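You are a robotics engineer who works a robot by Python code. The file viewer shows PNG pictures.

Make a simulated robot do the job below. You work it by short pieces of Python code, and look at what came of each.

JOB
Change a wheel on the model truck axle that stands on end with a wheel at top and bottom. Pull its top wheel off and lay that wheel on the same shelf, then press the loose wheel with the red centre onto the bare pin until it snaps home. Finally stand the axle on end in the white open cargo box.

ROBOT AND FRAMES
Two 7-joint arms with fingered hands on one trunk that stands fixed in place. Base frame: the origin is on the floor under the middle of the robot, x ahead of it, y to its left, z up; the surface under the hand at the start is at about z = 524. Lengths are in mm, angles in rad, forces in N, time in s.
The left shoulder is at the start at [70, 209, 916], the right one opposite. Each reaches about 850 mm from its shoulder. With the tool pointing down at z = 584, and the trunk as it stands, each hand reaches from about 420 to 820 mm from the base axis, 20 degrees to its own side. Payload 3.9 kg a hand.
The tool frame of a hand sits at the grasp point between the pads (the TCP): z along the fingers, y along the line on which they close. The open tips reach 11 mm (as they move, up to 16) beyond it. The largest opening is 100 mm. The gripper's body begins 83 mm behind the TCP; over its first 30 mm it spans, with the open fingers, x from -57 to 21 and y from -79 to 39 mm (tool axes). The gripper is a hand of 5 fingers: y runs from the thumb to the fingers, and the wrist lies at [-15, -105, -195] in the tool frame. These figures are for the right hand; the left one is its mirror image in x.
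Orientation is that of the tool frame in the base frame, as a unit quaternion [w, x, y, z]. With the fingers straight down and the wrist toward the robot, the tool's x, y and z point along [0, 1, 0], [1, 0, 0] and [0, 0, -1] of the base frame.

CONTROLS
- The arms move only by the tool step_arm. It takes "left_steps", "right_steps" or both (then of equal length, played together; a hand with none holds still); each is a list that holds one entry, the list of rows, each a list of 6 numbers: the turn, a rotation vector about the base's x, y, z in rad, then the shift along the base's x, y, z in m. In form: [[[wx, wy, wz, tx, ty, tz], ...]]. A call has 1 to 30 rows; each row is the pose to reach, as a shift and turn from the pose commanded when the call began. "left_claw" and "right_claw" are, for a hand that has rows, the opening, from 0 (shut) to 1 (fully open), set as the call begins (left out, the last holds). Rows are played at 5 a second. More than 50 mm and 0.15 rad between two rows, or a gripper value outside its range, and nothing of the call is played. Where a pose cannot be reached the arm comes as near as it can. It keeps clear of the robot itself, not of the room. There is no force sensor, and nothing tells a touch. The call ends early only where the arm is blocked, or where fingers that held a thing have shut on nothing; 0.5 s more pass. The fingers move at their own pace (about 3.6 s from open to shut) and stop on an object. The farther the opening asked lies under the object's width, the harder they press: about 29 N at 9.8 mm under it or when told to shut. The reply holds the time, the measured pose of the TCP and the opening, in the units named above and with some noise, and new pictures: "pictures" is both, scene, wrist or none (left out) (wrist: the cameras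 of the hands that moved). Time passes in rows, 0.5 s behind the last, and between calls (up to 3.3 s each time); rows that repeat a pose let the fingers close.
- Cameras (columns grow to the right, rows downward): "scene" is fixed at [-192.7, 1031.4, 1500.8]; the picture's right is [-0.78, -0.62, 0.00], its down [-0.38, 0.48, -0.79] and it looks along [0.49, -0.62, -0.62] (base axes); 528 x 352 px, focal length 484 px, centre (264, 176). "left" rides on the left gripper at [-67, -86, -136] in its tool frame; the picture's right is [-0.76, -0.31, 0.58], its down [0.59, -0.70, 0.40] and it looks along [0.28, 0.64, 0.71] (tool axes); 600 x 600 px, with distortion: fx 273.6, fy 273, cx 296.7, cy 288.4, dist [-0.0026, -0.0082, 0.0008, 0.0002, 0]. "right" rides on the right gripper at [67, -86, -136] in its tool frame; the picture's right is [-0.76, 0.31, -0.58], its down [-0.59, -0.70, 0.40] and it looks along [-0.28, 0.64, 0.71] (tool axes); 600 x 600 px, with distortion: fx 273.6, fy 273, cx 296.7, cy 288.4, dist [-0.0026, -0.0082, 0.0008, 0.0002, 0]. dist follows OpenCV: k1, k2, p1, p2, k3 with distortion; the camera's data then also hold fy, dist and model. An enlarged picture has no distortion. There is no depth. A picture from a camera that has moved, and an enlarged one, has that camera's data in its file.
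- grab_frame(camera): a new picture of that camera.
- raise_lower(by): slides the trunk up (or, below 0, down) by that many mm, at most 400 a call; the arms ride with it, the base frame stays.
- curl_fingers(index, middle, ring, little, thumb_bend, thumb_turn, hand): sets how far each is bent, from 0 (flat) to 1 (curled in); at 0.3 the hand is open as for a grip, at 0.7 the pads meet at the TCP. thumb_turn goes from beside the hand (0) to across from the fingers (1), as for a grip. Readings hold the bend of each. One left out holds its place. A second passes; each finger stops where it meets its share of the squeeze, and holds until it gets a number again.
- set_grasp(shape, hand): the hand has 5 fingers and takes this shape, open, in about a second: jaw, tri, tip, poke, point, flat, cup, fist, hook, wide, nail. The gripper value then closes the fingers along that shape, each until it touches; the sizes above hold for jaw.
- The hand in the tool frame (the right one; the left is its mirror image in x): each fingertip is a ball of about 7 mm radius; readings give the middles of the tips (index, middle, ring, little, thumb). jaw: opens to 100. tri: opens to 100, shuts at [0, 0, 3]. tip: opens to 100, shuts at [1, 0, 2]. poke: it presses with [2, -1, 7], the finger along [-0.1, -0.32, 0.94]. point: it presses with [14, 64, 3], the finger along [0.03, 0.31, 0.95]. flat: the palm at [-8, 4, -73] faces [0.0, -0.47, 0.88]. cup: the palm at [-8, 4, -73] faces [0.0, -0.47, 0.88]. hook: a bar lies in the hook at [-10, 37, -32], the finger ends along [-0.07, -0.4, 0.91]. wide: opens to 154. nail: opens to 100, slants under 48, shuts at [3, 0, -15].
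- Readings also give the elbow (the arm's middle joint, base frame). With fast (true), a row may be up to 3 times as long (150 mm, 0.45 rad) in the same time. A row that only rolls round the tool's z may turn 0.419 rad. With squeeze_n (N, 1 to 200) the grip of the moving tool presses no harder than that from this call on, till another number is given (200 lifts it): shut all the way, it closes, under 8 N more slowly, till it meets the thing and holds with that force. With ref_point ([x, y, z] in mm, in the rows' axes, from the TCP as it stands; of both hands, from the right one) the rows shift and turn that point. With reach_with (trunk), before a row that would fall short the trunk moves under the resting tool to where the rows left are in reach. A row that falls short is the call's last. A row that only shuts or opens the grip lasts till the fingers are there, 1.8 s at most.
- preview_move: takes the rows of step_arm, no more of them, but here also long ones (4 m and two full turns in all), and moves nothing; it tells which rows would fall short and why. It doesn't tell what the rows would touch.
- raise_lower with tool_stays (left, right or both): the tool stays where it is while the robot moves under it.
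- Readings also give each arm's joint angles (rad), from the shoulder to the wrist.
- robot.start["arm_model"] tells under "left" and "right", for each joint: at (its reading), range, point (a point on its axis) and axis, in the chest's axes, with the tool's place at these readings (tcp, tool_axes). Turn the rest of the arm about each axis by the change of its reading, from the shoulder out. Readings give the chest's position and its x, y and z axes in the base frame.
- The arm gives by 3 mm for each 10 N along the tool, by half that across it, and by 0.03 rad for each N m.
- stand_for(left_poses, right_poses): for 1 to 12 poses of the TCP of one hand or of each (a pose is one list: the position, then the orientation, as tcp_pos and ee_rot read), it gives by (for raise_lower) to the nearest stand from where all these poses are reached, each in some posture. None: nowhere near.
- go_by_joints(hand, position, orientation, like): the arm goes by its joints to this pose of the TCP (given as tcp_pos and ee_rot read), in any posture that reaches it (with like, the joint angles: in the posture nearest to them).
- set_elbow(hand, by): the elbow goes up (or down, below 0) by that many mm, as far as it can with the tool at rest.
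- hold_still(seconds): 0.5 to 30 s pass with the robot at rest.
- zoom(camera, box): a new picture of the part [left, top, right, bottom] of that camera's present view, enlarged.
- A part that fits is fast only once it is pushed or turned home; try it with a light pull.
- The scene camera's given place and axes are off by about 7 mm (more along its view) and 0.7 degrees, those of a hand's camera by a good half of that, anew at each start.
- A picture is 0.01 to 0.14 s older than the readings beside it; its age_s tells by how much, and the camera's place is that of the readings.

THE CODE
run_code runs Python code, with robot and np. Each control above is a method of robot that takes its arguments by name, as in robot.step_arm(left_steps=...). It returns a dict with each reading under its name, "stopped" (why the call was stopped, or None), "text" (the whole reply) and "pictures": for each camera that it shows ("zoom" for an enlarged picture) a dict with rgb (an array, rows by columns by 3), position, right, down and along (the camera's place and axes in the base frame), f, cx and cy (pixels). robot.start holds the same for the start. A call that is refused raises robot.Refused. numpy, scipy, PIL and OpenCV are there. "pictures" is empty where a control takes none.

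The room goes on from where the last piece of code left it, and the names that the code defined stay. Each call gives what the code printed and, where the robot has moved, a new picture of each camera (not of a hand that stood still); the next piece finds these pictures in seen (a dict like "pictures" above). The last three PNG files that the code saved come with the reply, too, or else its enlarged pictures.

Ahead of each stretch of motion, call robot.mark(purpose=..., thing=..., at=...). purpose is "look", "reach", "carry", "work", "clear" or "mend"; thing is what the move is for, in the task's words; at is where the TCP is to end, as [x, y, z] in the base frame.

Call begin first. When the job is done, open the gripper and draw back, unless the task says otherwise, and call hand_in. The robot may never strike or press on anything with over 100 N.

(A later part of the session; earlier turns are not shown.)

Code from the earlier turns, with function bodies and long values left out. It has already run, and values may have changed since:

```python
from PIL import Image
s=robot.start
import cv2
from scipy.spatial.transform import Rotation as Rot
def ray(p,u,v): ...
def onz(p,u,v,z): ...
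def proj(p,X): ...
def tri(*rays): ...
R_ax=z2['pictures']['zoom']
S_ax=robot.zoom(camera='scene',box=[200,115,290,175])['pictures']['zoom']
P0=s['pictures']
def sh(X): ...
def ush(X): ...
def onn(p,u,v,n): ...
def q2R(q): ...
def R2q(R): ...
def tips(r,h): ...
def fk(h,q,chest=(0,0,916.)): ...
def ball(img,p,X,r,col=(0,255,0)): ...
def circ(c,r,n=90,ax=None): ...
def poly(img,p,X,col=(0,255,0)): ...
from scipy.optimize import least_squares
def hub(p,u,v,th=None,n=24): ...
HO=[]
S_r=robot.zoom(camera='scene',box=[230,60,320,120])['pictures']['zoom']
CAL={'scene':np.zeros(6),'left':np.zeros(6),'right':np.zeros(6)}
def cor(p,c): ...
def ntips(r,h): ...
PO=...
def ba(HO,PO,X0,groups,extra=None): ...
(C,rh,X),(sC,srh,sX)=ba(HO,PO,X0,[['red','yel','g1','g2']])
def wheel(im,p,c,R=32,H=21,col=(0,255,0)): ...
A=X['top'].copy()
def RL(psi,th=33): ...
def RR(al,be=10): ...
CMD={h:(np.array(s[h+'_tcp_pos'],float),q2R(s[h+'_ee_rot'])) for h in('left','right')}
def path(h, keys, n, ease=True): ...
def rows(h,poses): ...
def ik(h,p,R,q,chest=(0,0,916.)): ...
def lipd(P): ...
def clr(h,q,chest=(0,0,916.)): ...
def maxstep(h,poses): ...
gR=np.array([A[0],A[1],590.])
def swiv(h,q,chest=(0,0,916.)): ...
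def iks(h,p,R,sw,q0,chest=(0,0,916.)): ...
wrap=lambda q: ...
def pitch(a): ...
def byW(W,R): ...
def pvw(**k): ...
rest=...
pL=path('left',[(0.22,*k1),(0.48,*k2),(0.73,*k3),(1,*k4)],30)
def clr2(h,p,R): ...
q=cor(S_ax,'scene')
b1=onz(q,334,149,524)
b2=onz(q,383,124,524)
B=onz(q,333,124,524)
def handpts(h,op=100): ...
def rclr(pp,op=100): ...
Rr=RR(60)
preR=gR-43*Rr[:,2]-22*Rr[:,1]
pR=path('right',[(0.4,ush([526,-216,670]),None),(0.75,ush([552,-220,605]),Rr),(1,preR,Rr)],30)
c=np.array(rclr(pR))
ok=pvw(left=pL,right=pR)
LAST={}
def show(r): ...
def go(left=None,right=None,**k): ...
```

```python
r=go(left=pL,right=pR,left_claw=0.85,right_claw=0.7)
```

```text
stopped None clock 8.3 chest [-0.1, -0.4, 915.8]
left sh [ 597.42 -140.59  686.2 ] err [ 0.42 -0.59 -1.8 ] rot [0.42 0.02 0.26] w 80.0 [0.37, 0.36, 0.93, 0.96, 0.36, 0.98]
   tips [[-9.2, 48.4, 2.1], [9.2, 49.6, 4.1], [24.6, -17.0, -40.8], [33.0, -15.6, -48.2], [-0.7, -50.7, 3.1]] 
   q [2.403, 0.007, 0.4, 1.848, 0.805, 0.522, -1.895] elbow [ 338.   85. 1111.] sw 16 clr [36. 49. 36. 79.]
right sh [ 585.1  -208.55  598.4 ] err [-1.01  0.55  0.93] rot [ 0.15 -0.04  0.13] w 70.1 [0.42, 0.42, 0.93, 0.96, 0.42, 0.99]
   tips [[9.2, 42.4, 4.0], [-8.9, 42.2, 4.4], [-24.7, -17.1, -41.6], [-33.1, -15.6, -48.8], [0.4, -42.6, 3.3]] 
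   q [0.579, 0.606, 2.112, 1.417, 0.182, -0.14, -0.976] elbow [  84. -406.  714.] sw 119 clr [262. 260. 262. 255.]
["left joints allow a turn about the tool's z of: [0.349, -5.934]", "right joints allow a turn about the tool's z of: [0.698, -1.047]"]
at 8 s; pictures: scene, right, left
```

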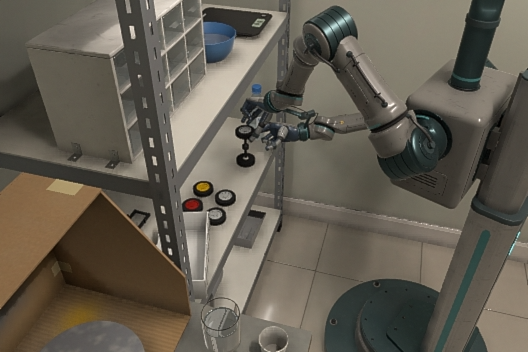

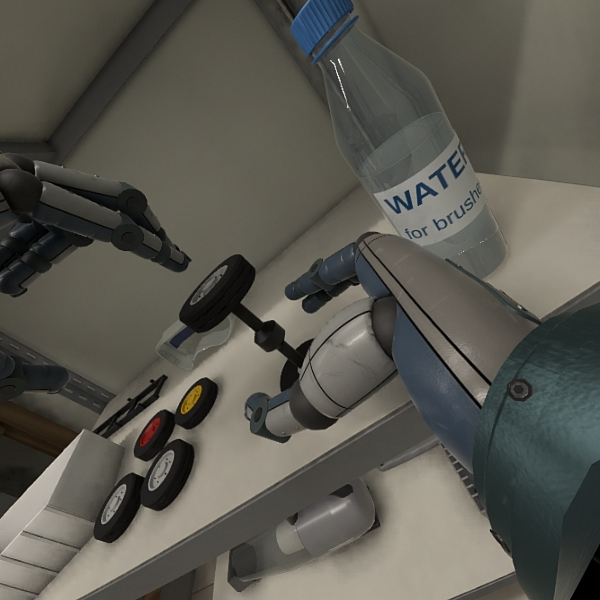

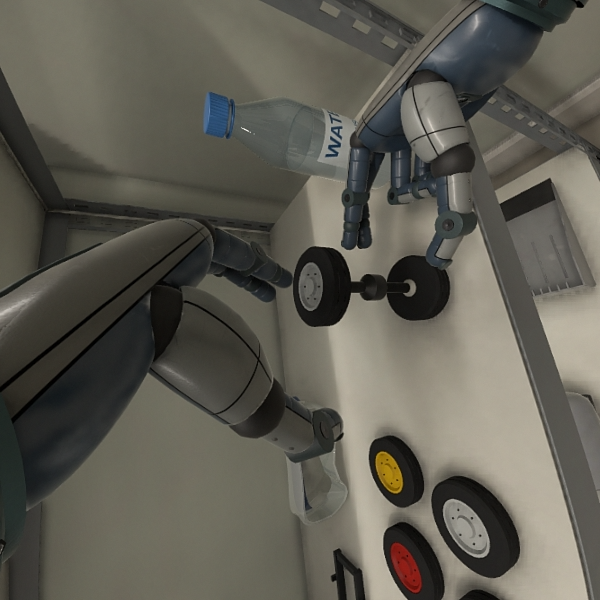

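```python
def Z(c,b): return robot.zoom(camera=c,box=[int(x) for x in b])['pictures']['zoom']
R2w=Z('right',[80,370,260,550]);L2w=Z('left',[355,425,530,600])
S2=Z('scene',[215,90,335,170])
R2=Z('right',[170,220,340,390]);L2=Z('left',[280,170,470,360])
def addhub(cam,p,nm,key=None):
    uv=proj(cor(p,cam),X[nm])[0];print(cam,nm,uv,end=' ')
    try: HO.append((cam,p,key or nm,hub(p,*uv)))
    except Exception as e: print(e)
for cam,p,nm in [('right',R2,'top'),('left',L2,'top'),('right',R2w,'red'),('right',R2w,'yel'),('right',R2w,'g1'),('right',R2w,'g2'),('left',L2w,'red'),('left',L2w,'yel'),('left',L2w,'g1')]: addhub(cam,p,nm)
print(R2['position'],R2w['position'],L2['position'],L2w['position'])
```

```text
right top [136.37 224.22] ell 137.2 229.6 33.1 189.8
left top [ 98.54 364.19] ell 97.2 368.9 75.4 152.2
right red [241.2  200.45] ell 242.3 200.9 28.9 112.0
right yel [375.65  94.79] ell 376.9 95.6 34.9 109.0
right g1 [275.88 325.45] ell 277.9 326.4 46.7 151.9
right g2 [117.13 441.33] ell 120.1 440.3 37.3 157.1
left red [169.83 453.5 ] ell 172.8 466.7 69.0 186.0
left yel [113.36 143.67] ell 114.5 152.4 70.1 144.6
left g1 [359.18 325.43] ell 366.6 339.4 106.8 228.8
[517.5 -97.6 687.1] [517.5 -97.6 687.1] [460.2  29.9 762.3] [460.2  29.9 762.3]
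at 8 s; pictures: 061_zoom.png, 062_zoom.png, 063_zoom.png
```

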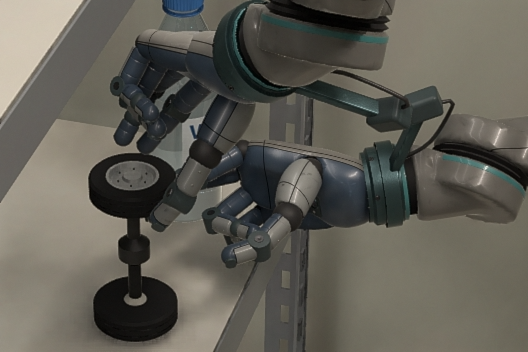

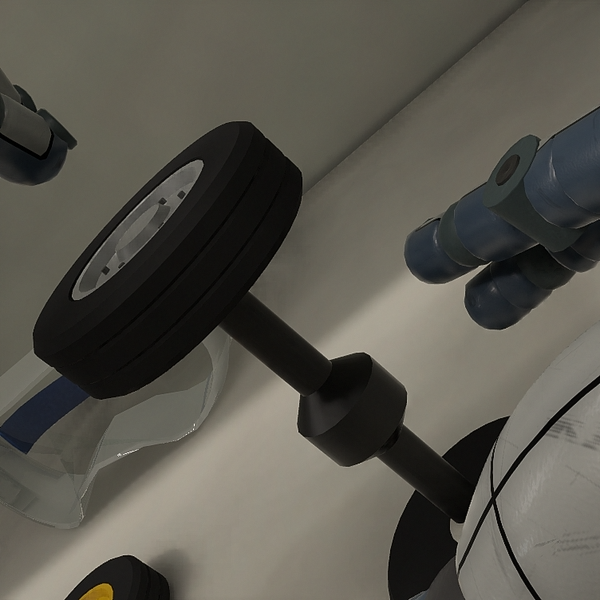

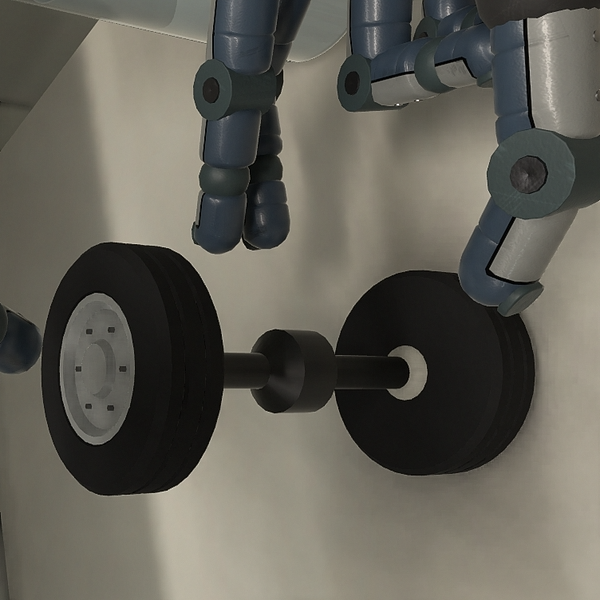

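```python
tr,tl=tips(r,'right'),tips(r,'left')
PO+=[('right',R2,tr[0],(437,253),.8),('right',R2,tr[1],(495,299),.8),('right',R2,tl[0],(32,150),1.3),
     ('left',L2,tr[0],(217,228),1.),('left',L2,tr[1],(266,225),1.),('left',L2,tr[4],(489,275),1.),('left',L2,tl[0],(11,343),.8),
     ('scene',S2,tr[4],(233,257),1.5),('scene',S2,tl[0],(146,145),1.5),('scene',S2,tl[1],(123,135),1.5)]
def ell(E):
    (x,y),(a,b),t=cv2.fitEllipse((E-E.mean(0)).astype(np.float32));return np.array([x,y])+E.mean(0),max(a,b)
def ell(E):
    m=E.mean(0);D=(E-m)/50;x,y=D.T
    c=np.linalg.lstsq(np.c_[x*x,x*y,y*y,x,y],np.ones(len(x)),rcond=None)[0]
    Q=np.array([[c[0],c[1]/2],[c[1]/2,c[2]]]);ce=-np.linalg.solve(Q,c[3:])/2
    k=1+ce@Q@ce;return m+50*ce,100*np.sqrt(k/np.linalg.eigvalsh(Q)[0])
def ba(HO,PO,X0,groups,extra=None):
    names=list(X0);key=lambda cam,p:(cam,)+tuple(np.round(p['position']/3))
    shots=sorted({key(o[0],o[1]) for o in HO+PO if o[0]!='scene'});n0=19+3*len(names)
    obs=[ell(o[3]) for o in HO]
    def un(x): return {k:x[6*i:6*i+6] for i,k in enumerate(CAL)},x[18],{k:x[19+3*i:22+3*i] for i,k in enumerate(names)}
    def res(x):
        C,rh,X=un(x);r=[];D=x[n0:].reshape(-1,6)
        r+=list(C['scene']/[5,5,8,8,8,8])+list(C['left']/[2.7,2.7,4,4.5,4.5,4.5])+list(C['right']/[2.7,2.7,4,4.5,4.5,4.5])
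        r+=list((D/[.4,.4,.4,1.5,1.5,1.5]).ravel())
        cc=lambda cam,p:cor(p,C[cam]+(D[shots.index(key(cam,p))] if cam!='scene' else 0))
        for cam,p,P,uv,sg in PO:
            q=cc(cam,p);d=(P-q['position'])@q['along'];r+=list((proj(q,P)[0]-uv)*d/q['f']/sg)
        for (cam,p,nm,E),(c0,a0) in zip(HO,obs):
            q=cc(cam,p);d=(X[nm]-q['position'])@q['along'];c,a=ell(proj(q,circ(X[nm],rh,13)[:-1]))
            sg=.5 if cam=='scene' else .25
            r+=list((c-c0)*d/q['f']/sg)+[(a-a0)*d/q['f']/(sg*1.2)]
        for g in groups:
            for k in g[1:]: r.append((X[k][2]-X[g[0]][2])/0.2)
        if extra: r+=extra(C,rh,X)
        return np.array(r)
    x0=np.r_[np.concatenate(list(CAL.values())),19.3,np.concatenate([X0[k] for k in names]),np.zeros(6*len(shots))]
    o=least_squares(res,x0);sd=np.sqrt(np.diag(np.linalg.inv(o.jac.T@o.jac)))
    print('cost',o.cost,len(o.fun),'big',[(i,round(v,1)) for i,v in enumerate(o.fun) if abs(v)>1.8])
    return un(o.x),un(sd)
(C,rh,X),(sC,srh,sX)=ba(HO,PO,X,[['red','yel','g1','g2']])
CAL.update(C);print(C,rh);[print(k,X[k],sh(X[k]),sX[k]) for k in X]
A=X['top'].copy()
def gam(p,g=.55): return (255*(p['rgb']/255.)**g).astype(np.uint8)
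ims=[]
for cam,p in [('right',R2),('left',L2)]:
    im=gam(p);q=cor(p,cam)
    for dz,rr in[(0,rh),(-2,31.7),(-16,31.7),(-58,11.5),(-70,11.5),(-112,31.7),(-126,31.7)]: poly(im,q,circ(A+[0,0,dz],rr))
    for P in list(tr)+list(tl): ball(im,q,P,7,(255,0,0))
    ims.append(im)
Image.fromarray(np.hstack(ims)).resize((1800,900)).save('a.png')
```

```text
cost 16.08536763457266 144 big [(14, np.float64(-2.6))]
{'scene': array([ 6.13, -0.44,  0.79, -8.92,  4.11, -1.48]), 'left': array([ 2.67,  1.31,  0.73, -0.11,  2.47,  0.23]), 'right': array([  4.58,  -1.97, -10.32,  -0.07,   3.62,   0.34])} 19.25567274737167
top [649.87  46.4  652.65] [ 625.4  -182.65  652.65] [0.55 0.31 0.44]
red [624.84 322.63 541.6 ] [698.06  85.02 541.6 ] [0.85 0.86 0.69]
yel [656.66 243.62 541.6 ] [700.39  -0.13 541.6 ] [0.79 0.68 0.68]
g1 [574.87 232.2  541.54] [619.75  17.63 541.54] [0.71 0.61 0.68]
g2 [543.06 311.2  541.6 ] [617.41 102.76 541.6 ] [0.82 0.68 0.72]
at 8 s; pictures: a.png
```

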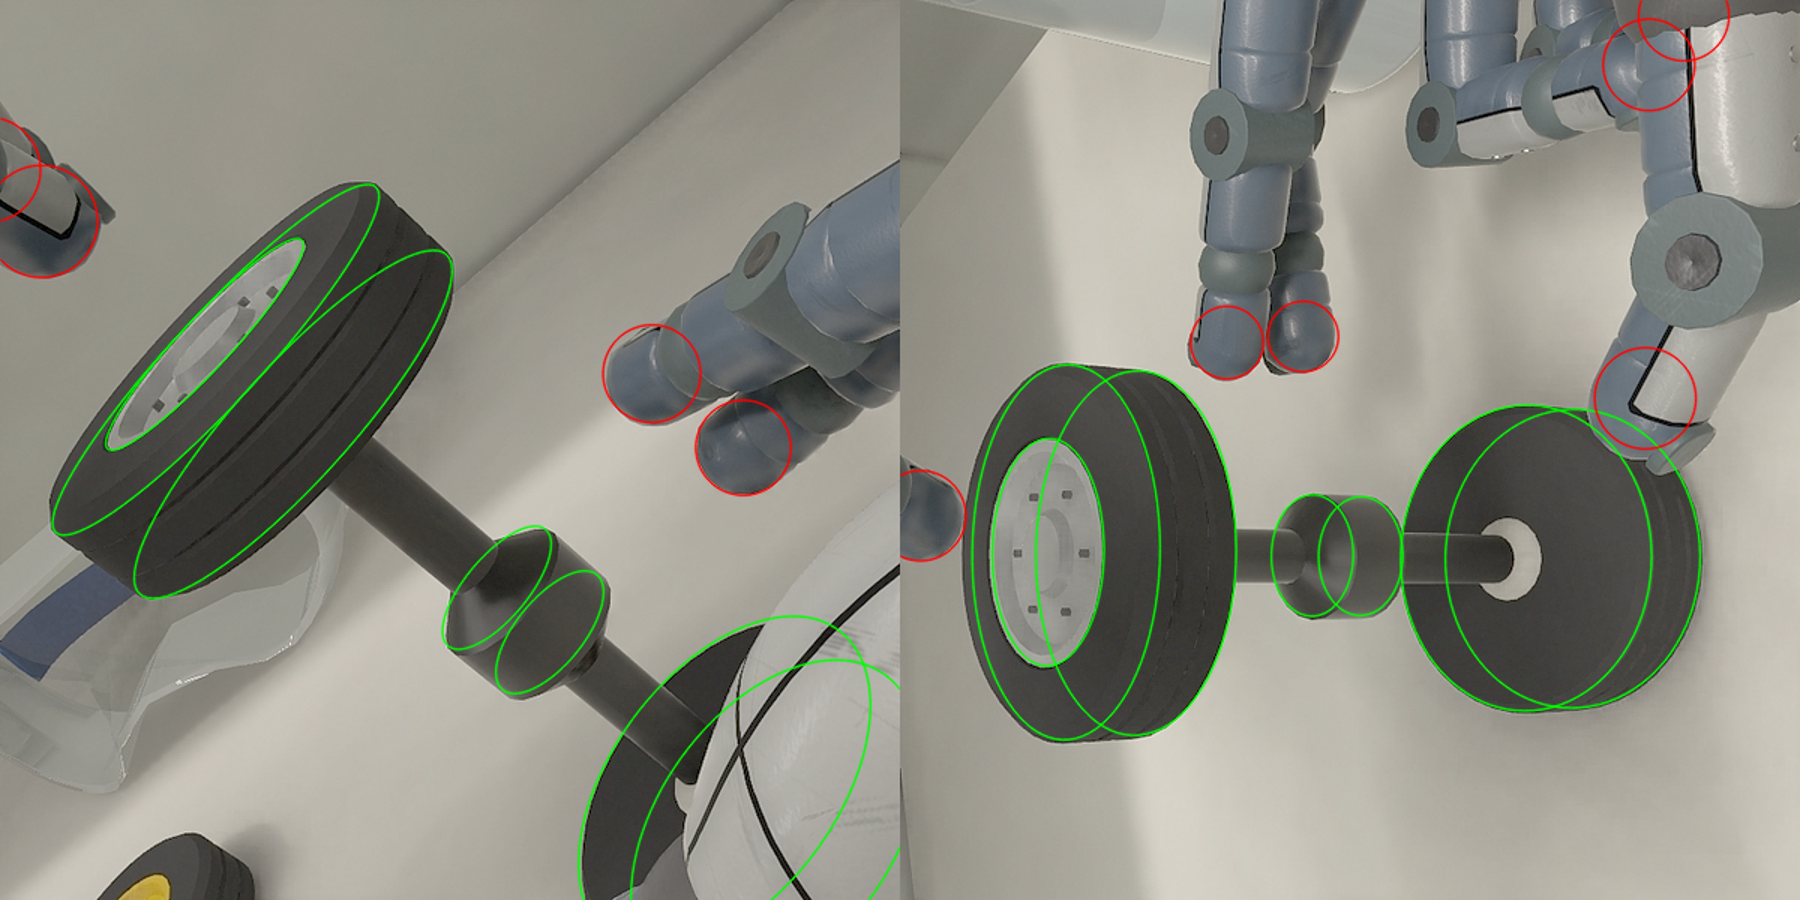

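```python
def totool(r,h,P): return (np.asarray(P)-r[h+'_tcp_pos'])@q2R(r[h+'_ee_rot'])
o,d=ray(cor(L2,'left'),352,83);ot=totool(r,'right',o);dt=d@q2R(r['right_ee_rot'])
print('ring PIP',ot+dt*(-20-ot[0])/dt[0])
def lipd(P):
    P=np.atleast_2d(sh(P));n0=550-0.028*P[:,1]
    return np.hypot(np.maximum(n0-P[:,0],0),np.maximum(np.maximum(904-P[:,2],P[:,2]-945),0))
def clr(h,q,chest=(0,0,916.)):
    p,R,pts,ax=fk(h,q,chest);m=-1 if h=='left' else 1
    hand=p+np.array([[x*m,y,z] for x in(-58,24) for y,z in[(67,11),(67,-40),(39,-90),(0,-120),(-68,11)]])@R.T
    a=ax[5]*np.sign(ax[5]@(pts[4]-pts[5]))
    hous=np.vstack([circ(pts[5]+a*k,42,24,a) for k in(-32,0,30,62)])
    return np.array([lipd(hous).min(),lipd(pts[6]+(pts[6]-pts[5])*.2)[0]-42,lipd(np.linspace(pts[3],pts[5]+30*a,8)).min()-45,lipd(hand).min()])
Rr=RR(60,8);gR=A+[0,0,-64]-2.5*Rr[:,2]
Rl=RL(-58,28);gL=A+[0,0,-9+1.2]-3.7*Rl[:,2]
pR=path('right',[(0.6,gR-14*Rr[:,2]-2*Rr[:,1],Rr),(1,gR,Rr)],12)
pL=path('left',[(0.55,gL+[0,0,26],Rl),(1,gL,Rl)],12)
print(pvw(left=pL,right=pR));qq=r['left_joint angles']
for p,R in pL:
    qq,e=ik('left',p,R,qq);print(sh(p),qq,clr('left',qq).round())
_=Z('left',[340,110,490,260])
```

```text
ring PIP [-20.    23.33 -34.42]
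['every row is in reach']
[ 600.87 -146.27  687.5 ] [ 2.39  0.    0.4   1.82  0.83  0.5  -1.91] [45. 55. 42. 84.]
[ 605.88 -154.37  686.49] [ 2.38 -0.02  0.4   1.78  0.89  0.47 -1.93] [38. 53. 36. 85.]
[ 611.43 -163.36  684.81] [ 2.36 -0.04  0.39  1.73  0.96  0.45 -1.96] [29. 52. 28. 86.]
[ 616.81 -172.05  682.41] [ 2.34 -0.07  0.38  1.68  1.04  0.42 -2.  ] [20. 52. 20. 89.]
[ 621.14 -179.07  679.38] [ 2.31 -0.08  0.38  1.63  1.1   0.4  -2.04] [11. 53. 14. 92.]
[ 623.61 -183.07  675.88] [ 2.3  -0.09  0.37  1.6   1.15  0.38 -2.07] [ 5. 55.  9. 95.]
[ 623.92 -183.57  672.03] [ 2.28 -0.09  0.37  1.6   1.15  0.38 -2.06] [ 3. 58.  9. 99.]
[ 623.92 -183.57  667.22] [ 2.27 -0.09  0.38  1.59  1.13  0.38 -2.04] [  4.  63.  12. 104.]
[ 623.92 -183.57  661.87] [ 2.26 -0.09  0.38  1.59  1.1   0.39 -2.02] [  8.  68.  15. 109.]
[ 623.92 -183.57  656.54] [ 2.24 -0.09  0.38  1.58  1.07  0.4  -2.  ] [ 11.  73.  19. 114.]
[ 623.92 -183.57  651.8 ] [ 2.23 -0.08  0.38  1.58  1.04  0.4  -1.99] [ 15.  78.  22. 119.]
[ 623.92 -183.57  648.12] [ 2.22 -0.08  0.38  1.58  1.02  0.41 -1.97] [ 18.  82.  25. 123.]
at 8 s; pictures: scene, 065_zoom.png
```

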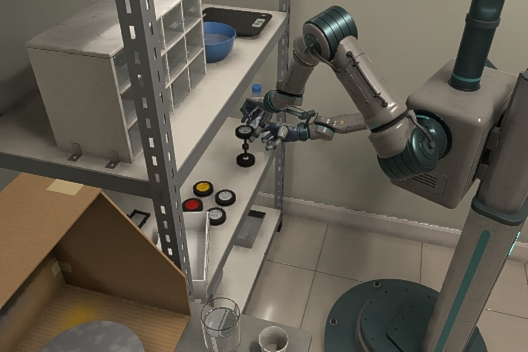

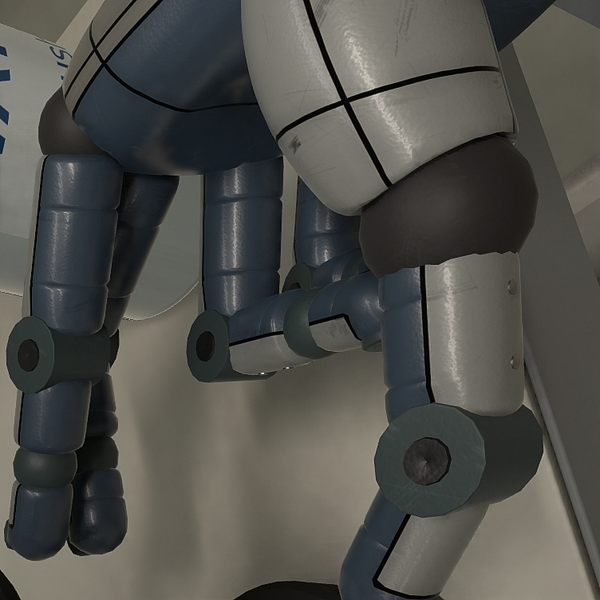

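```python
S3=Z('scene',[235,35,355,115]);q=cor(S3,'scene');im=gam(S3,.7)
p,R,pts,ax=fk('left',r['left_joint angles'],r['chest position']);print(p-r['left_tcp_pos'])
a=ax[5]*np.sign(ax[5]@(pts[4]-pts[5]));print(sh(a))
for k in(-32,0,30,62): poly(im,q,circ(pts[5]+a*k,42,40,a))
Image.fromarray(im).resize((1056,704)).save('a.png')
for th in(28,33,38):
  for psi in(-45,-58):
    R=RL(psi,th);p=A+[0,0,-8+26]-3.7*R[:,2];o=[]
    for sw in(10,30,50,70):
        qq,c=iks('left',p,R,sw,r['left_joint angles']);o.append((sw,int(clr('left',qq).min()),round(float(qq[5]),1),round(float(qq[6]),1)))
    print(th,psi,o,'cams',np.linalg.norm(p-[0,0,26]+R@[-67,-86,-136]-gR-RR(60,5)@[67,-86,-136]).round())
```

```text
[-0.43 -0.38 -0.03]
[-0.04 -0.44  0.9 ]
28 -45 [(10, 6, 0.6, -2.1), (30, 4, 0.8, -2.3), (50, 3, 1.1, -2.5), (70, 4, 1.3, -2.7)] cams 82.0
28 -58 [(10, 4, 0.3, -2.0), (30, 0, 0.6, -2.3), (50, 0, 0.8, -2.5), (70, 0, 1.1, -2.8)] cams 105.0
33 -45 [(10, 21, 0.7, -2.1), (30, 19, 0.9, -2.3), (50, 18, 1.2, -2.5), (70, 18, 1.4, -2.7)] cams 71.0
33 -58 [(10, 23, 0.4, -2.0), (30, 15, 0.7, -2.3), (50, 13, 0.9, -2.5), (70, 12, 1.1, -2.8)] cams 96.0
38 -45 [(10, 36, 0.8, -2.1), (30, 35, 1.0, -2.3), (50, 33, 1.2, -2.5), (70, 33, 1.5, -2.7)] cams 60.0
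38 -58 [(10, 41, 0.6, -2.0), (30, 34, 0.8, -2.2), (50, 30, 1.0, -2.5), (70, 29, 1.2, -2.8)] cams 87.0
at 8 s; pictures: a.png
```

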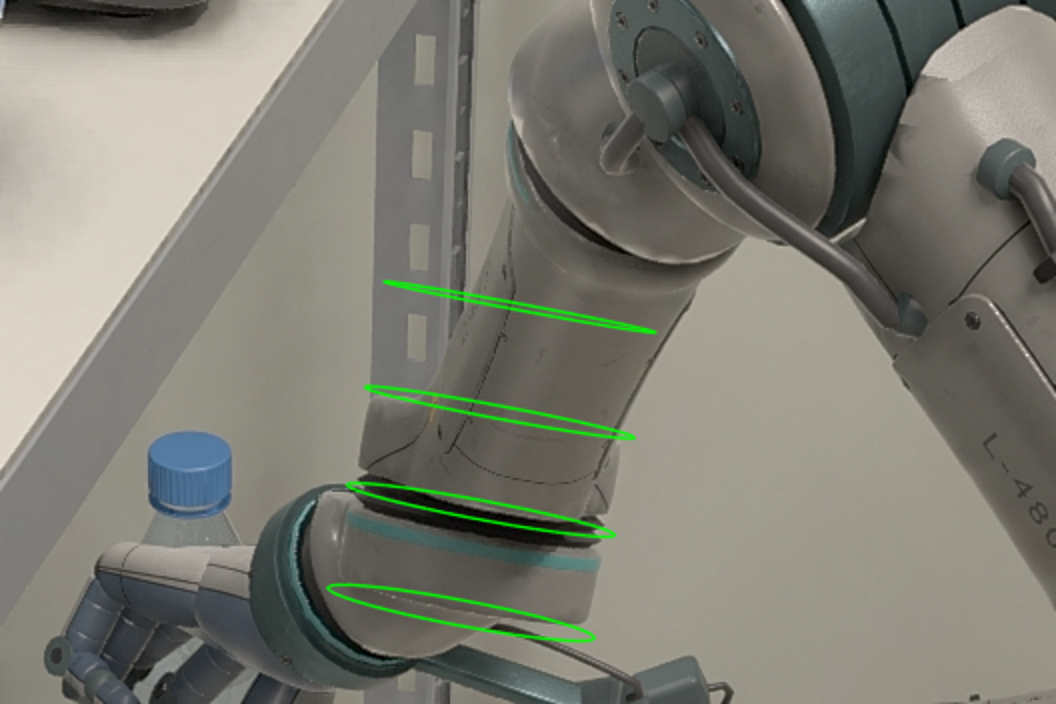

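```python
def clr(h,q,chest=(0,0,916.)):
    p,R,pts,ax=fk(h,q,chest);m=-1 if h=='left' else 1
    hand=p+np.array([[x*m,y,z] for x in(-58,24) for y,z in[(67,11),(67,-40),(39,-90),(0,-120),(-68,11)]])@R.T
    a=ax[5]*np.sign(ax[5]@(pts[4]-pts[5]))
    hous=np.vstack([circ(pts[5]+a*k,41,24,a) for k in(-32,0,34)])
    return np.array([lipd(hous).min(),lipd(pts[6]+(pts[6]-pts[5])*.2)[0]-42,lipd(np.linspace(pts[3],pts[5]+10*a,12)).min()-40,lipd(hand).min()])
def minclr(pp,h='left'):
    qq=LAST[h+'_joint angles'];o=[]
    for p,R in pp:
        qq,e=ik(h,p,R,qq,LAST['chest position']);o.append(clr(h,qq,LAST['chest position']))
    return np.min(o,0).round()
Rr=RR(60,6);gR=A+[0,0,-64]-2.5*Rr[:,2]
Rl=RL(-55,30);gL=A+[0,0,-9+1.2]-3.7*Rl[:,2]
pR=path('right',[(0.6,gR-14*Rr[:,2]-2*Rr[:,1],Rr),(1,gR,Rr)],12)
pL=path('left',[(0.55,gL+[0,0,27],Rl),(1,gL,Rl)],12)
ok=pvw(left=pL,right=pR);m=minclr(pL);print(ok,m)
if ok==['every row is in reach'] and m.min()>15:
    robot.mark(purpose='reach',thing='the axle and its top wheel',at=list(map(float,gL)))
    r=go(left=pL,right=pR,right_claw=0.5)
    R4=Z('right',[170,180,370,380]);L4=Z('left',[240,200,460,420])
    ims=[]
    for cam,p in [('right',R4),('left',L4)]:
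        im=gam(p);q=cor(p,cam)
        for dz,rr in[(0,rh),(-2,31.7),(-16,31.7),(-58,11.5),(-70,11.5),(-112,31.7)]: poly(im,q,circ(A+[0,0,dz],rr))
        for h in CMD:
            for P in tips(r,h)[[0,1,4]]: ball(im,q,P,7,(255,0,0))
        ims.append(im)
    Image.fromarray(np.hstack(ims)).resize((1800,900)).save('a.png')
    print(totool(r,'right',A+[0,0,-64]),totool(r,'left',A+[0,0,-9]),tips(r,'left')[[0,1,4]]-A)
```

```text
['every row is in reach'] [26. 53. 33. 84.]
stopped None clock 10.9 chest [-0.0, -0.0, 915.8]
left sh [ 625.18 -185.35  646.5 ] err [ 1.3  -1.63 -1.56] rot [-0.02  0.15 -0.1 ] w 80.0 [0.37, 0.36, 0.93, 0.96, 0.36, 0.98]
   tips [[-9.2, 48.4, 2.1], [9.2, 49.6, 4.1], [24.6, -17.0, -40.8], [33.0, -15.6, -48.2], [-0.7, -50.7, 3.1]] 
   q [2.217, -0.133, 0.368, 1.562, 1.054, 0.466, -1.969] elbow [ 349.   40. 1067.] sw 13 clr [ 48.  85.  46. 124.]
right sh [ 624.2  -184.24  590.8 ] err [0.05 0.57 1.88] rot [-0.18  0.24  0.15] w 51.4 [0.5, 0.5, 0.94, 0.96, 0.49, 1.0]
   tips [[9.1, 32.1, 3.6], [-8.9, 31.8, 3.9], [-24.7, -17.1, -41.6], [-33.1, -15.6, -48.8], [0.0, -32.7, 2.6]] 
   q [0.627, 0.422, 2.117, 1.189, 0.197, -0.243, -0.962] elbow [ 121. -371.  703.] sw 124 clr [278. 277. 286. 276.]
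["left joints allow a turn about the tool's z of: [0.175, -1.047]", "right joints allow a turn about the tool's z of: [0.873, -0.698]"]
[-1.92  0.25  2.19] [ 0.07 -2.08  3.33] [[ 36.55 -35.87 -12.61]
 [ 47.2  -22.62  -5.19]
 [-40.4   27.06  -9.13]]
at 11 s; pictures: scene, right, left, a.png
```

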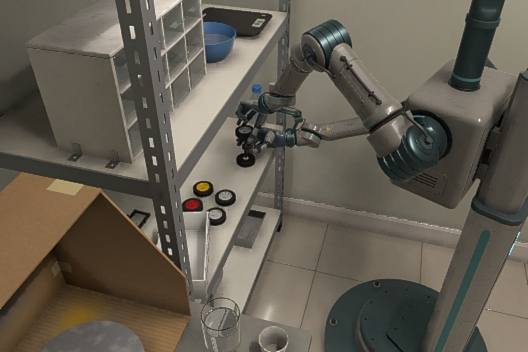

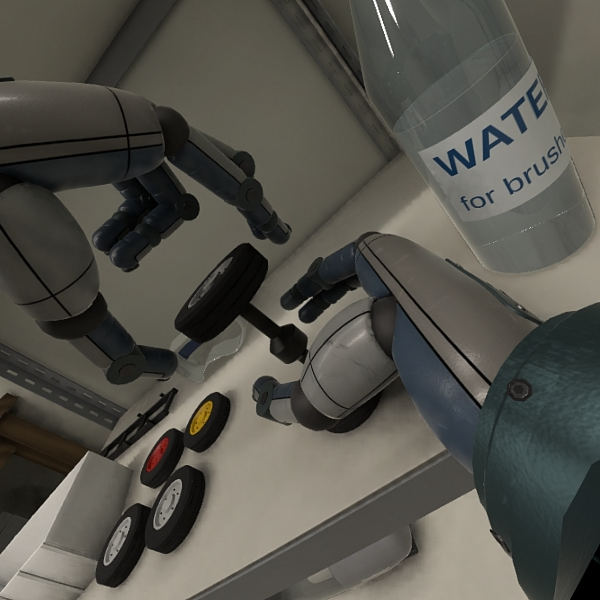

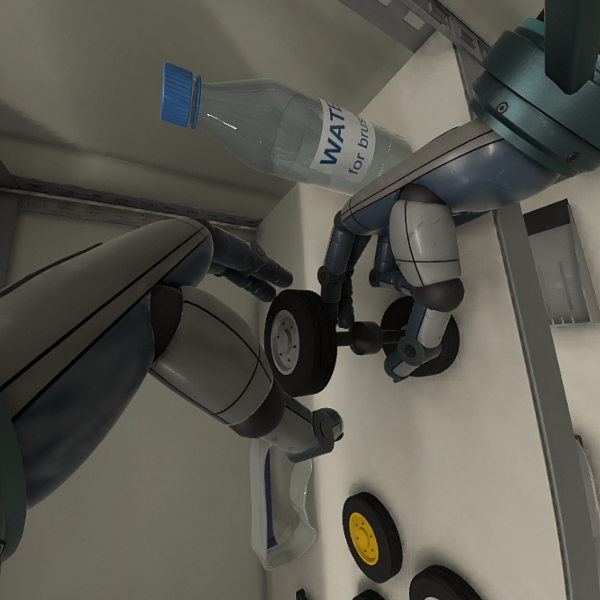

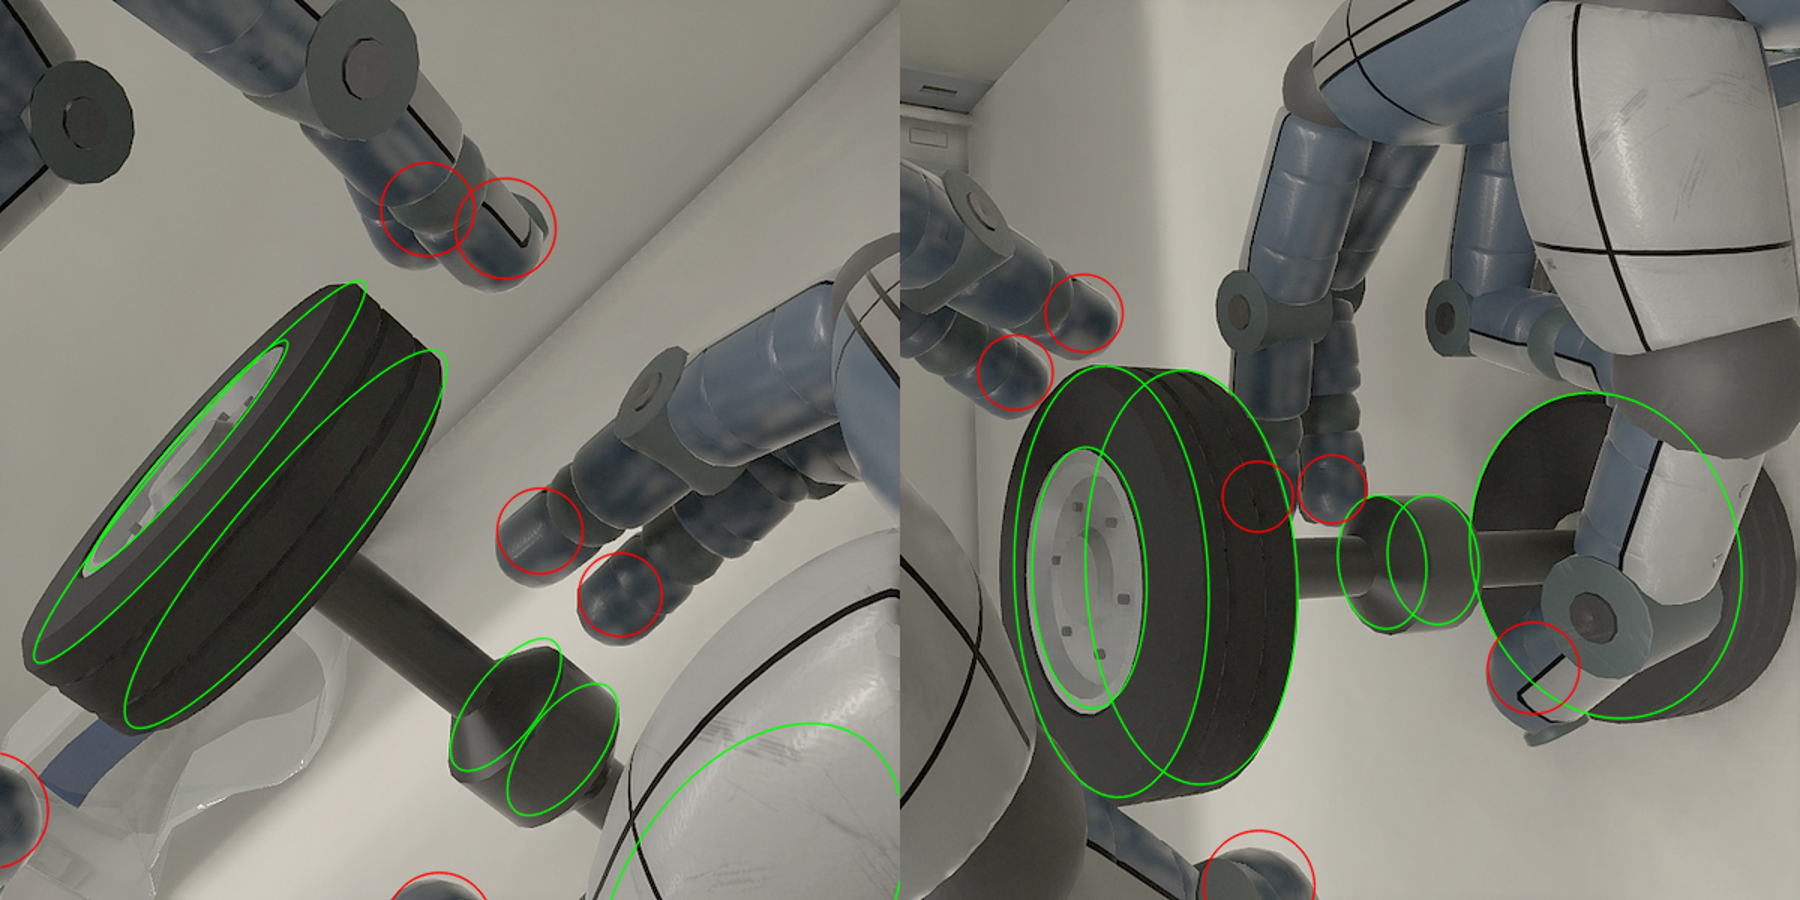

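```python
def cam_in_tool(r,h,p):
    R=q2R(r[h+'_ee_rot']);return (p['position']-r[h+'_tcp_pos'])@R,R.T@np.stack([p['right'],p['down'],p['along']],1)
CT={h:cam_in_tool(s,h,P0[h]) for h in CMD}
def toolpose(h,p):
    Rc=np.stack([p['right'],p['down'],p['along']],1);R=Rot.from_matrix(Rc@CT[h][1].T).as_matrix();return p['position']-R@CT[h][0],R
for h,p in(('right',R4),('left',L4),('right',seen['right']),('left',seen['left'])):
    tp,R=toolpose(h,p);print(h,CT[h][0],sh(tp),sh(tp-CMD[h][0]),np.degrees(sh(Rot.from_matrix(R@CMD[h][1].T).as_rotvec())),p.get('age_s'))
R5=Z('right',[170,180,370,380]);L5=Z('left',[240,200,460,420])
ims=[]
for cam,p in [('right',R5),('left',L5)]:
    tp,R=toolpose(cam,p);print(cam,sh(tp),sh(tp-CMD[cam][0]))
    im=gam(p);q=cor(p,cam)
    for dz,rr in[(0,rh),(-2,31.7),(-16,31.7),(-58,11.5),(-70,11.5),(-112,31.7)]: poly(im,q,circ(A+[0,0,dz],rr))
    for h,pp in[('right',R5),('left',L5)]:
        tp,R=toolpose(h,pp)
        for P in (tp+np.array(r[h+'_fingertips'])@R.T)[[0,1,4]]: ball(im,q,P,7,(255,0,0))
    ims.append(im)
Image.fromarray(np.hstack(ims)).resize((1800,900)).save('a.png')
```

```text
right [  68.01  -85.8  -136.3 ] [ 624.47 -182.11  588.77] [ 0.32  2.69 -0.15] [-0.02  0.18  0.13] 0.044
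left [ -67.23  -84.69 -135.  ] [ 623.86 -182.18  647.55] [-0.02  1.53 -0.51] [ 0.    0.06 -0.11] 0.023
right [  68.01  -85.8  -136.3 ] [ 624.47 -182.11  588.77] [ 0.32  2.69 -0.15] [-0.02  0.18  0.13] 0.044
left [ -67.23  -84.69 -135.  ] [ 623.86 -182.18  647.55] [-0.02  1.53 -0.51] [ 0.    0.06 -0.11] 0.023
right [ 624.47 -182.11  588.77] [ 0.32  2.69 -0.15]
left [ 623.86 -182.18  647.55] [-0.02  1.53 -0.51]
at 11 s; pictures: a.png
```

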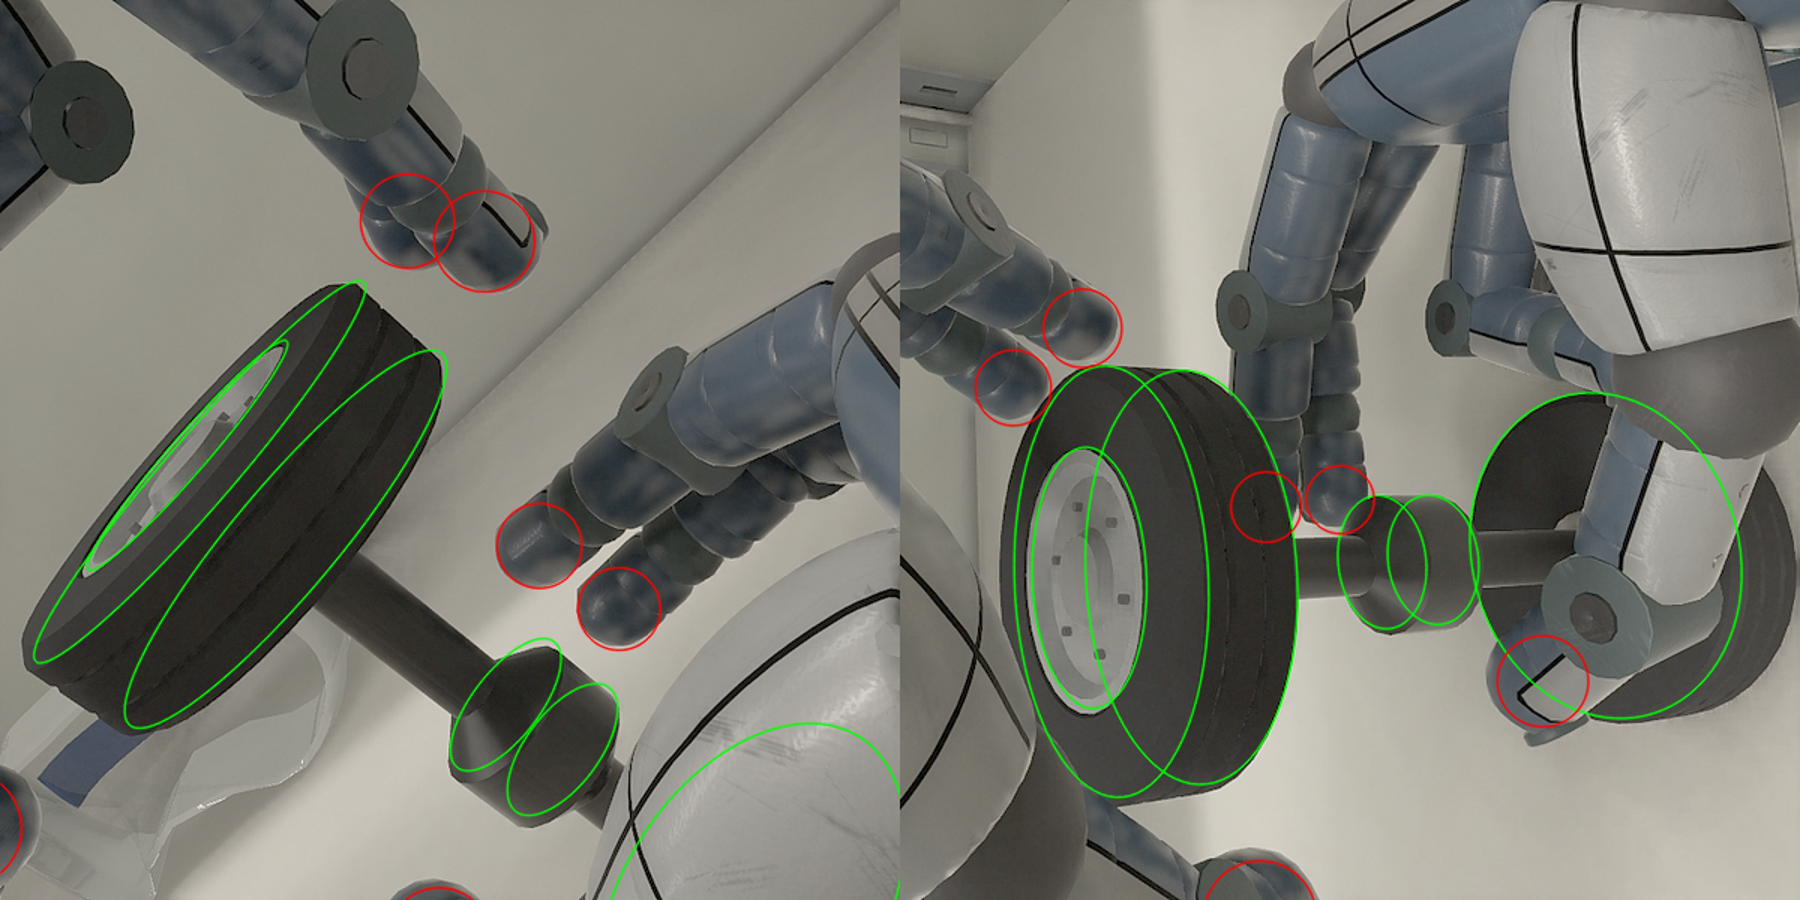

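```python
r=go(left=[CMD['left']]*2,right=[CMD['right']]*2,left_claw=0,right_claw=0)
def views(extra=[],rb=[170,180,370,380],lb=[240,200,460,420],sb=[205,110,295,170],base=True):
    global VR,VL,VS
    VR=Z('right',rb);VL=Z('left',lb);VS=Z('scene',sb);ims=[]
    for cam,p in [('right',VR),('left',VL),('scene',VS)]:
        im=gam(p);q=cor(p,cam)
        if base:
            for dz,rr in[(-58,11.5),(-70,11.5),(-126,31.7)]: poly(im,q,circ(A+[0,0,dz],rr))
        for c,rr in extra: poly(im,q,circ(c,rr),(0,255,255))
        ims.append(im)
    Image.fromarray(np.hstack(ims[:2])).resize((1600,800),Image.LANCZOS).save('a.png');Image.fromarray(ims[2]).resize((1056,704),Image.LANCZOS).save('b.png')
views([(A,rh)])
```

```text
stopped None clock 13.5 chest [-0.1, -0.1, 915.8]
left sh [ 623.91 -184.45  647.5 ] err [ 0.03 -0.73 -0.56] rot [ 0.1   0.31 -0.2 ] w 51.7 [0.48, 0.48, 1.0, 1.0, 0.49, 1.0]
   tips [[-9.6, 34.7, 3.6], [9.7, 33.9, 4.0], [22.9, -20.1, -53.1], [32.7, -17.9, -60.9], [0.0, -36.6, 3.8]] 
   q [2.218, -0.134, 0.368, 1.564, 1.059, 0.466, -1.972] elbow [ 351.   41. 1065.] sw 12 clr [ 48.  85.  47. 124.]
right sh [ 622.95 -185.59  587.8 ] err [-1.2  -0.78 -1.12] rot [0.02 0.14 0.03] w 6.2 [0.66, 0.65, 0.99, 1.0, 0.62, 1.0]
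   tips [[12.7, 9.6, 3.4], [-10.2, 13.8, 3.3], [-22.7, -19.0, -49.2], [-31.8, -17.8, -59.0], [1.5, -15.1, 2.4]] 
   q [0.623, 0.419, 2.121, 1.182, 0.199, -0.251, -0.962] elbow [ 121. -368.  704.] sw 125 clr [281. 279. 288. 279.]
["left joints allow a turn about the tool's z of: [0.175, -1.047]", "right joints allow a turn about the tool's z of: [0.873, -0.698]"]
at 14 s; pictures: scene, right, left, a.png, b.png
```

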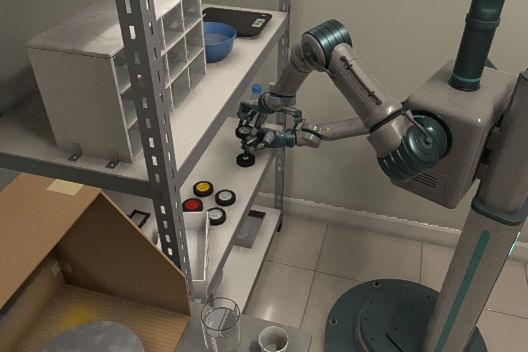

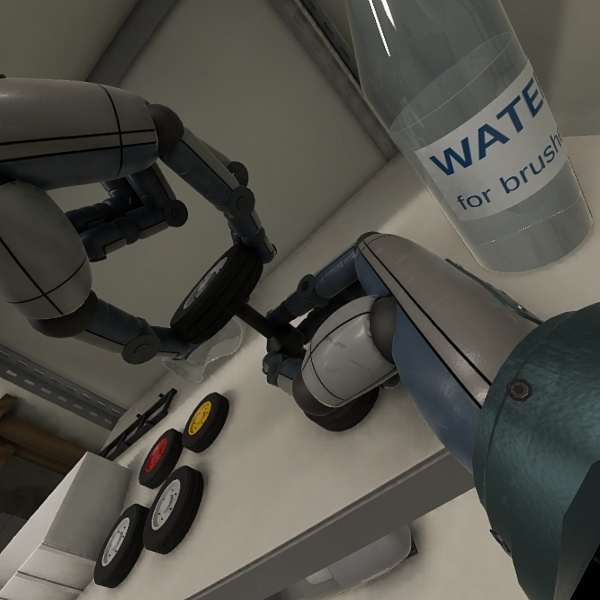

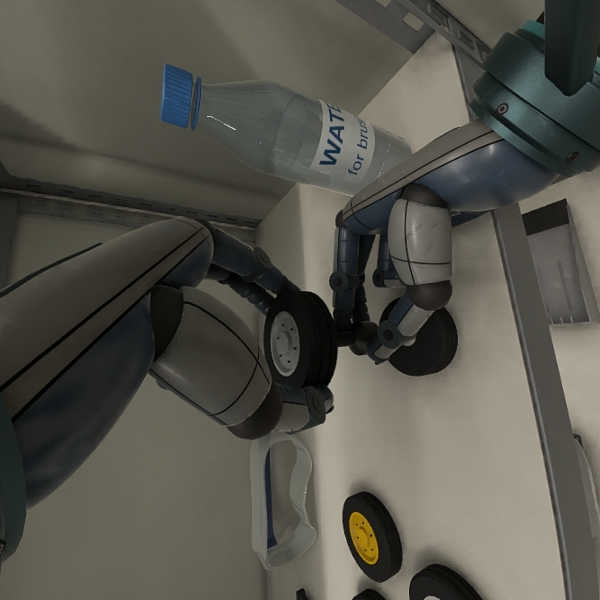

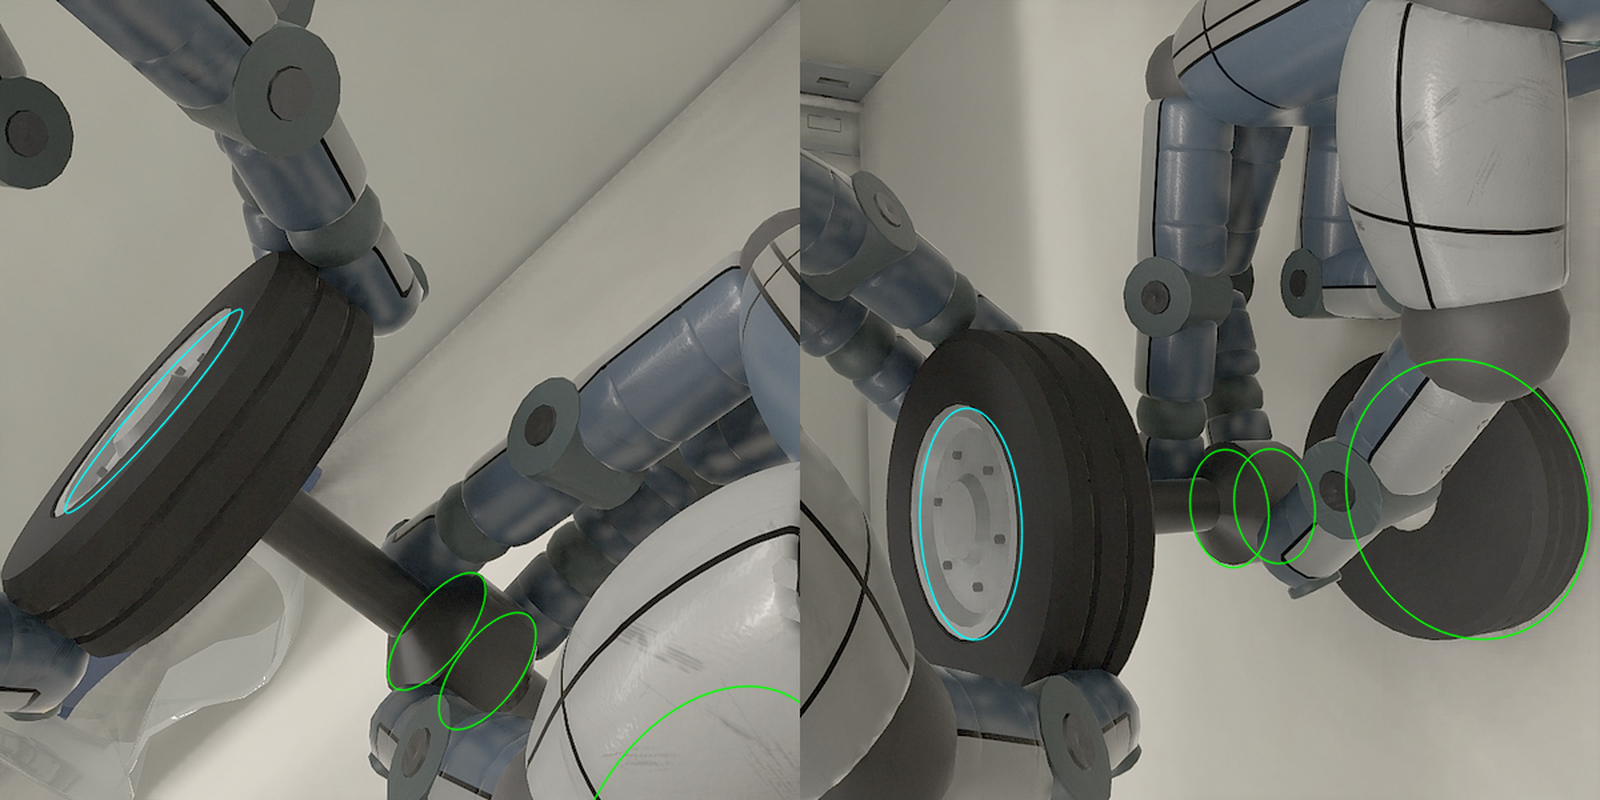

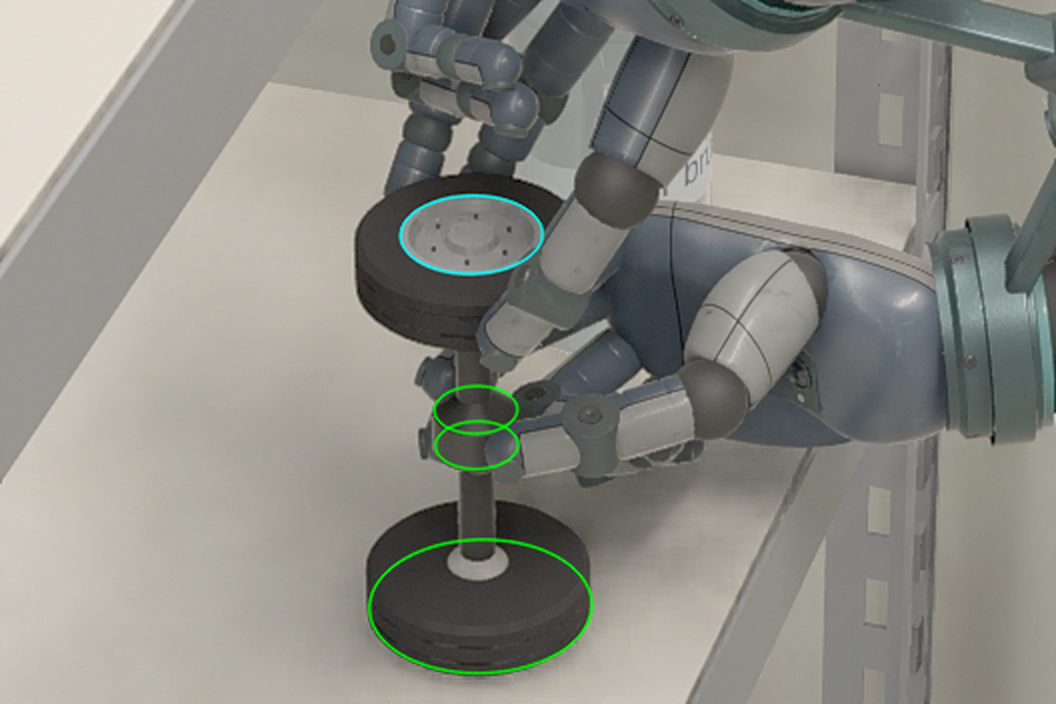

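```python
robot.mark(purpose='work',thing='the top wheel',at=list(map(float,gL+[0,0,28])))
r=go(left=[(gL+[0,0,d],Rl) for d in(2,5,8,12,16,20,24,28)],right=[CMD['right']]*8)
views([(A+[0,0,28],rh)],rb=[140,160,360,380],lb=[240,200,480,440])
```

```text
stopped None clock 15.6 chest [-0.0, 0.1, 916.5]
left sh [ 625.57 -184.    675.6 ] err [ 1.69 -0.28 -0.46] rot [ 0.13  0.06 -0.18] w 51.1 [0.48, 0.48, 1.0, 1.0, 0.49, 0.99]
   tips [[-9.6, 34.7, 3.6], [9.7, 33.9, 4.0], [23.5, -19.2, -55.0], [32.1, -16.8, -63.1], [-1.4, -36.9, 3.4]] 
   q [2.281, -0.113, 0.386, 1.583, 1.173, 0.459, -2.087] elbow [ 344.   49. 1081.] sw 13 clr [25. 57. 31. 96.]
right sh [ 623.84 -184.64  589.4 ] err [-0.31  0.17  0.48] rot [ 0.05 -0.2   0.11] w 8.7 [0.67, 0.64, 1.0, 1.0, 0.62, 1.0]
   tips [[12.4, 11.7, 2.7], [-11.2, 13.8, 4.5], [-22.7, -18.3, -54.0], [-30.3, -16.7, -62.1], [1.5, -15.1, 2.4]] 
   q [0.62, 0.415, 2.126, 1.18, 0.199, -0.257, -0.965] elbow [ 121. -367.  707.] sw 125 clr [280. 278. 288. 278.]
["left joints allow a turn about the tool's z of: [0.175, -0.873]", "right joints allow a turn about the tool's z of: [0.873, -0.698]"]
at 16 s; pictures: scene, left, a.png, b.png
```

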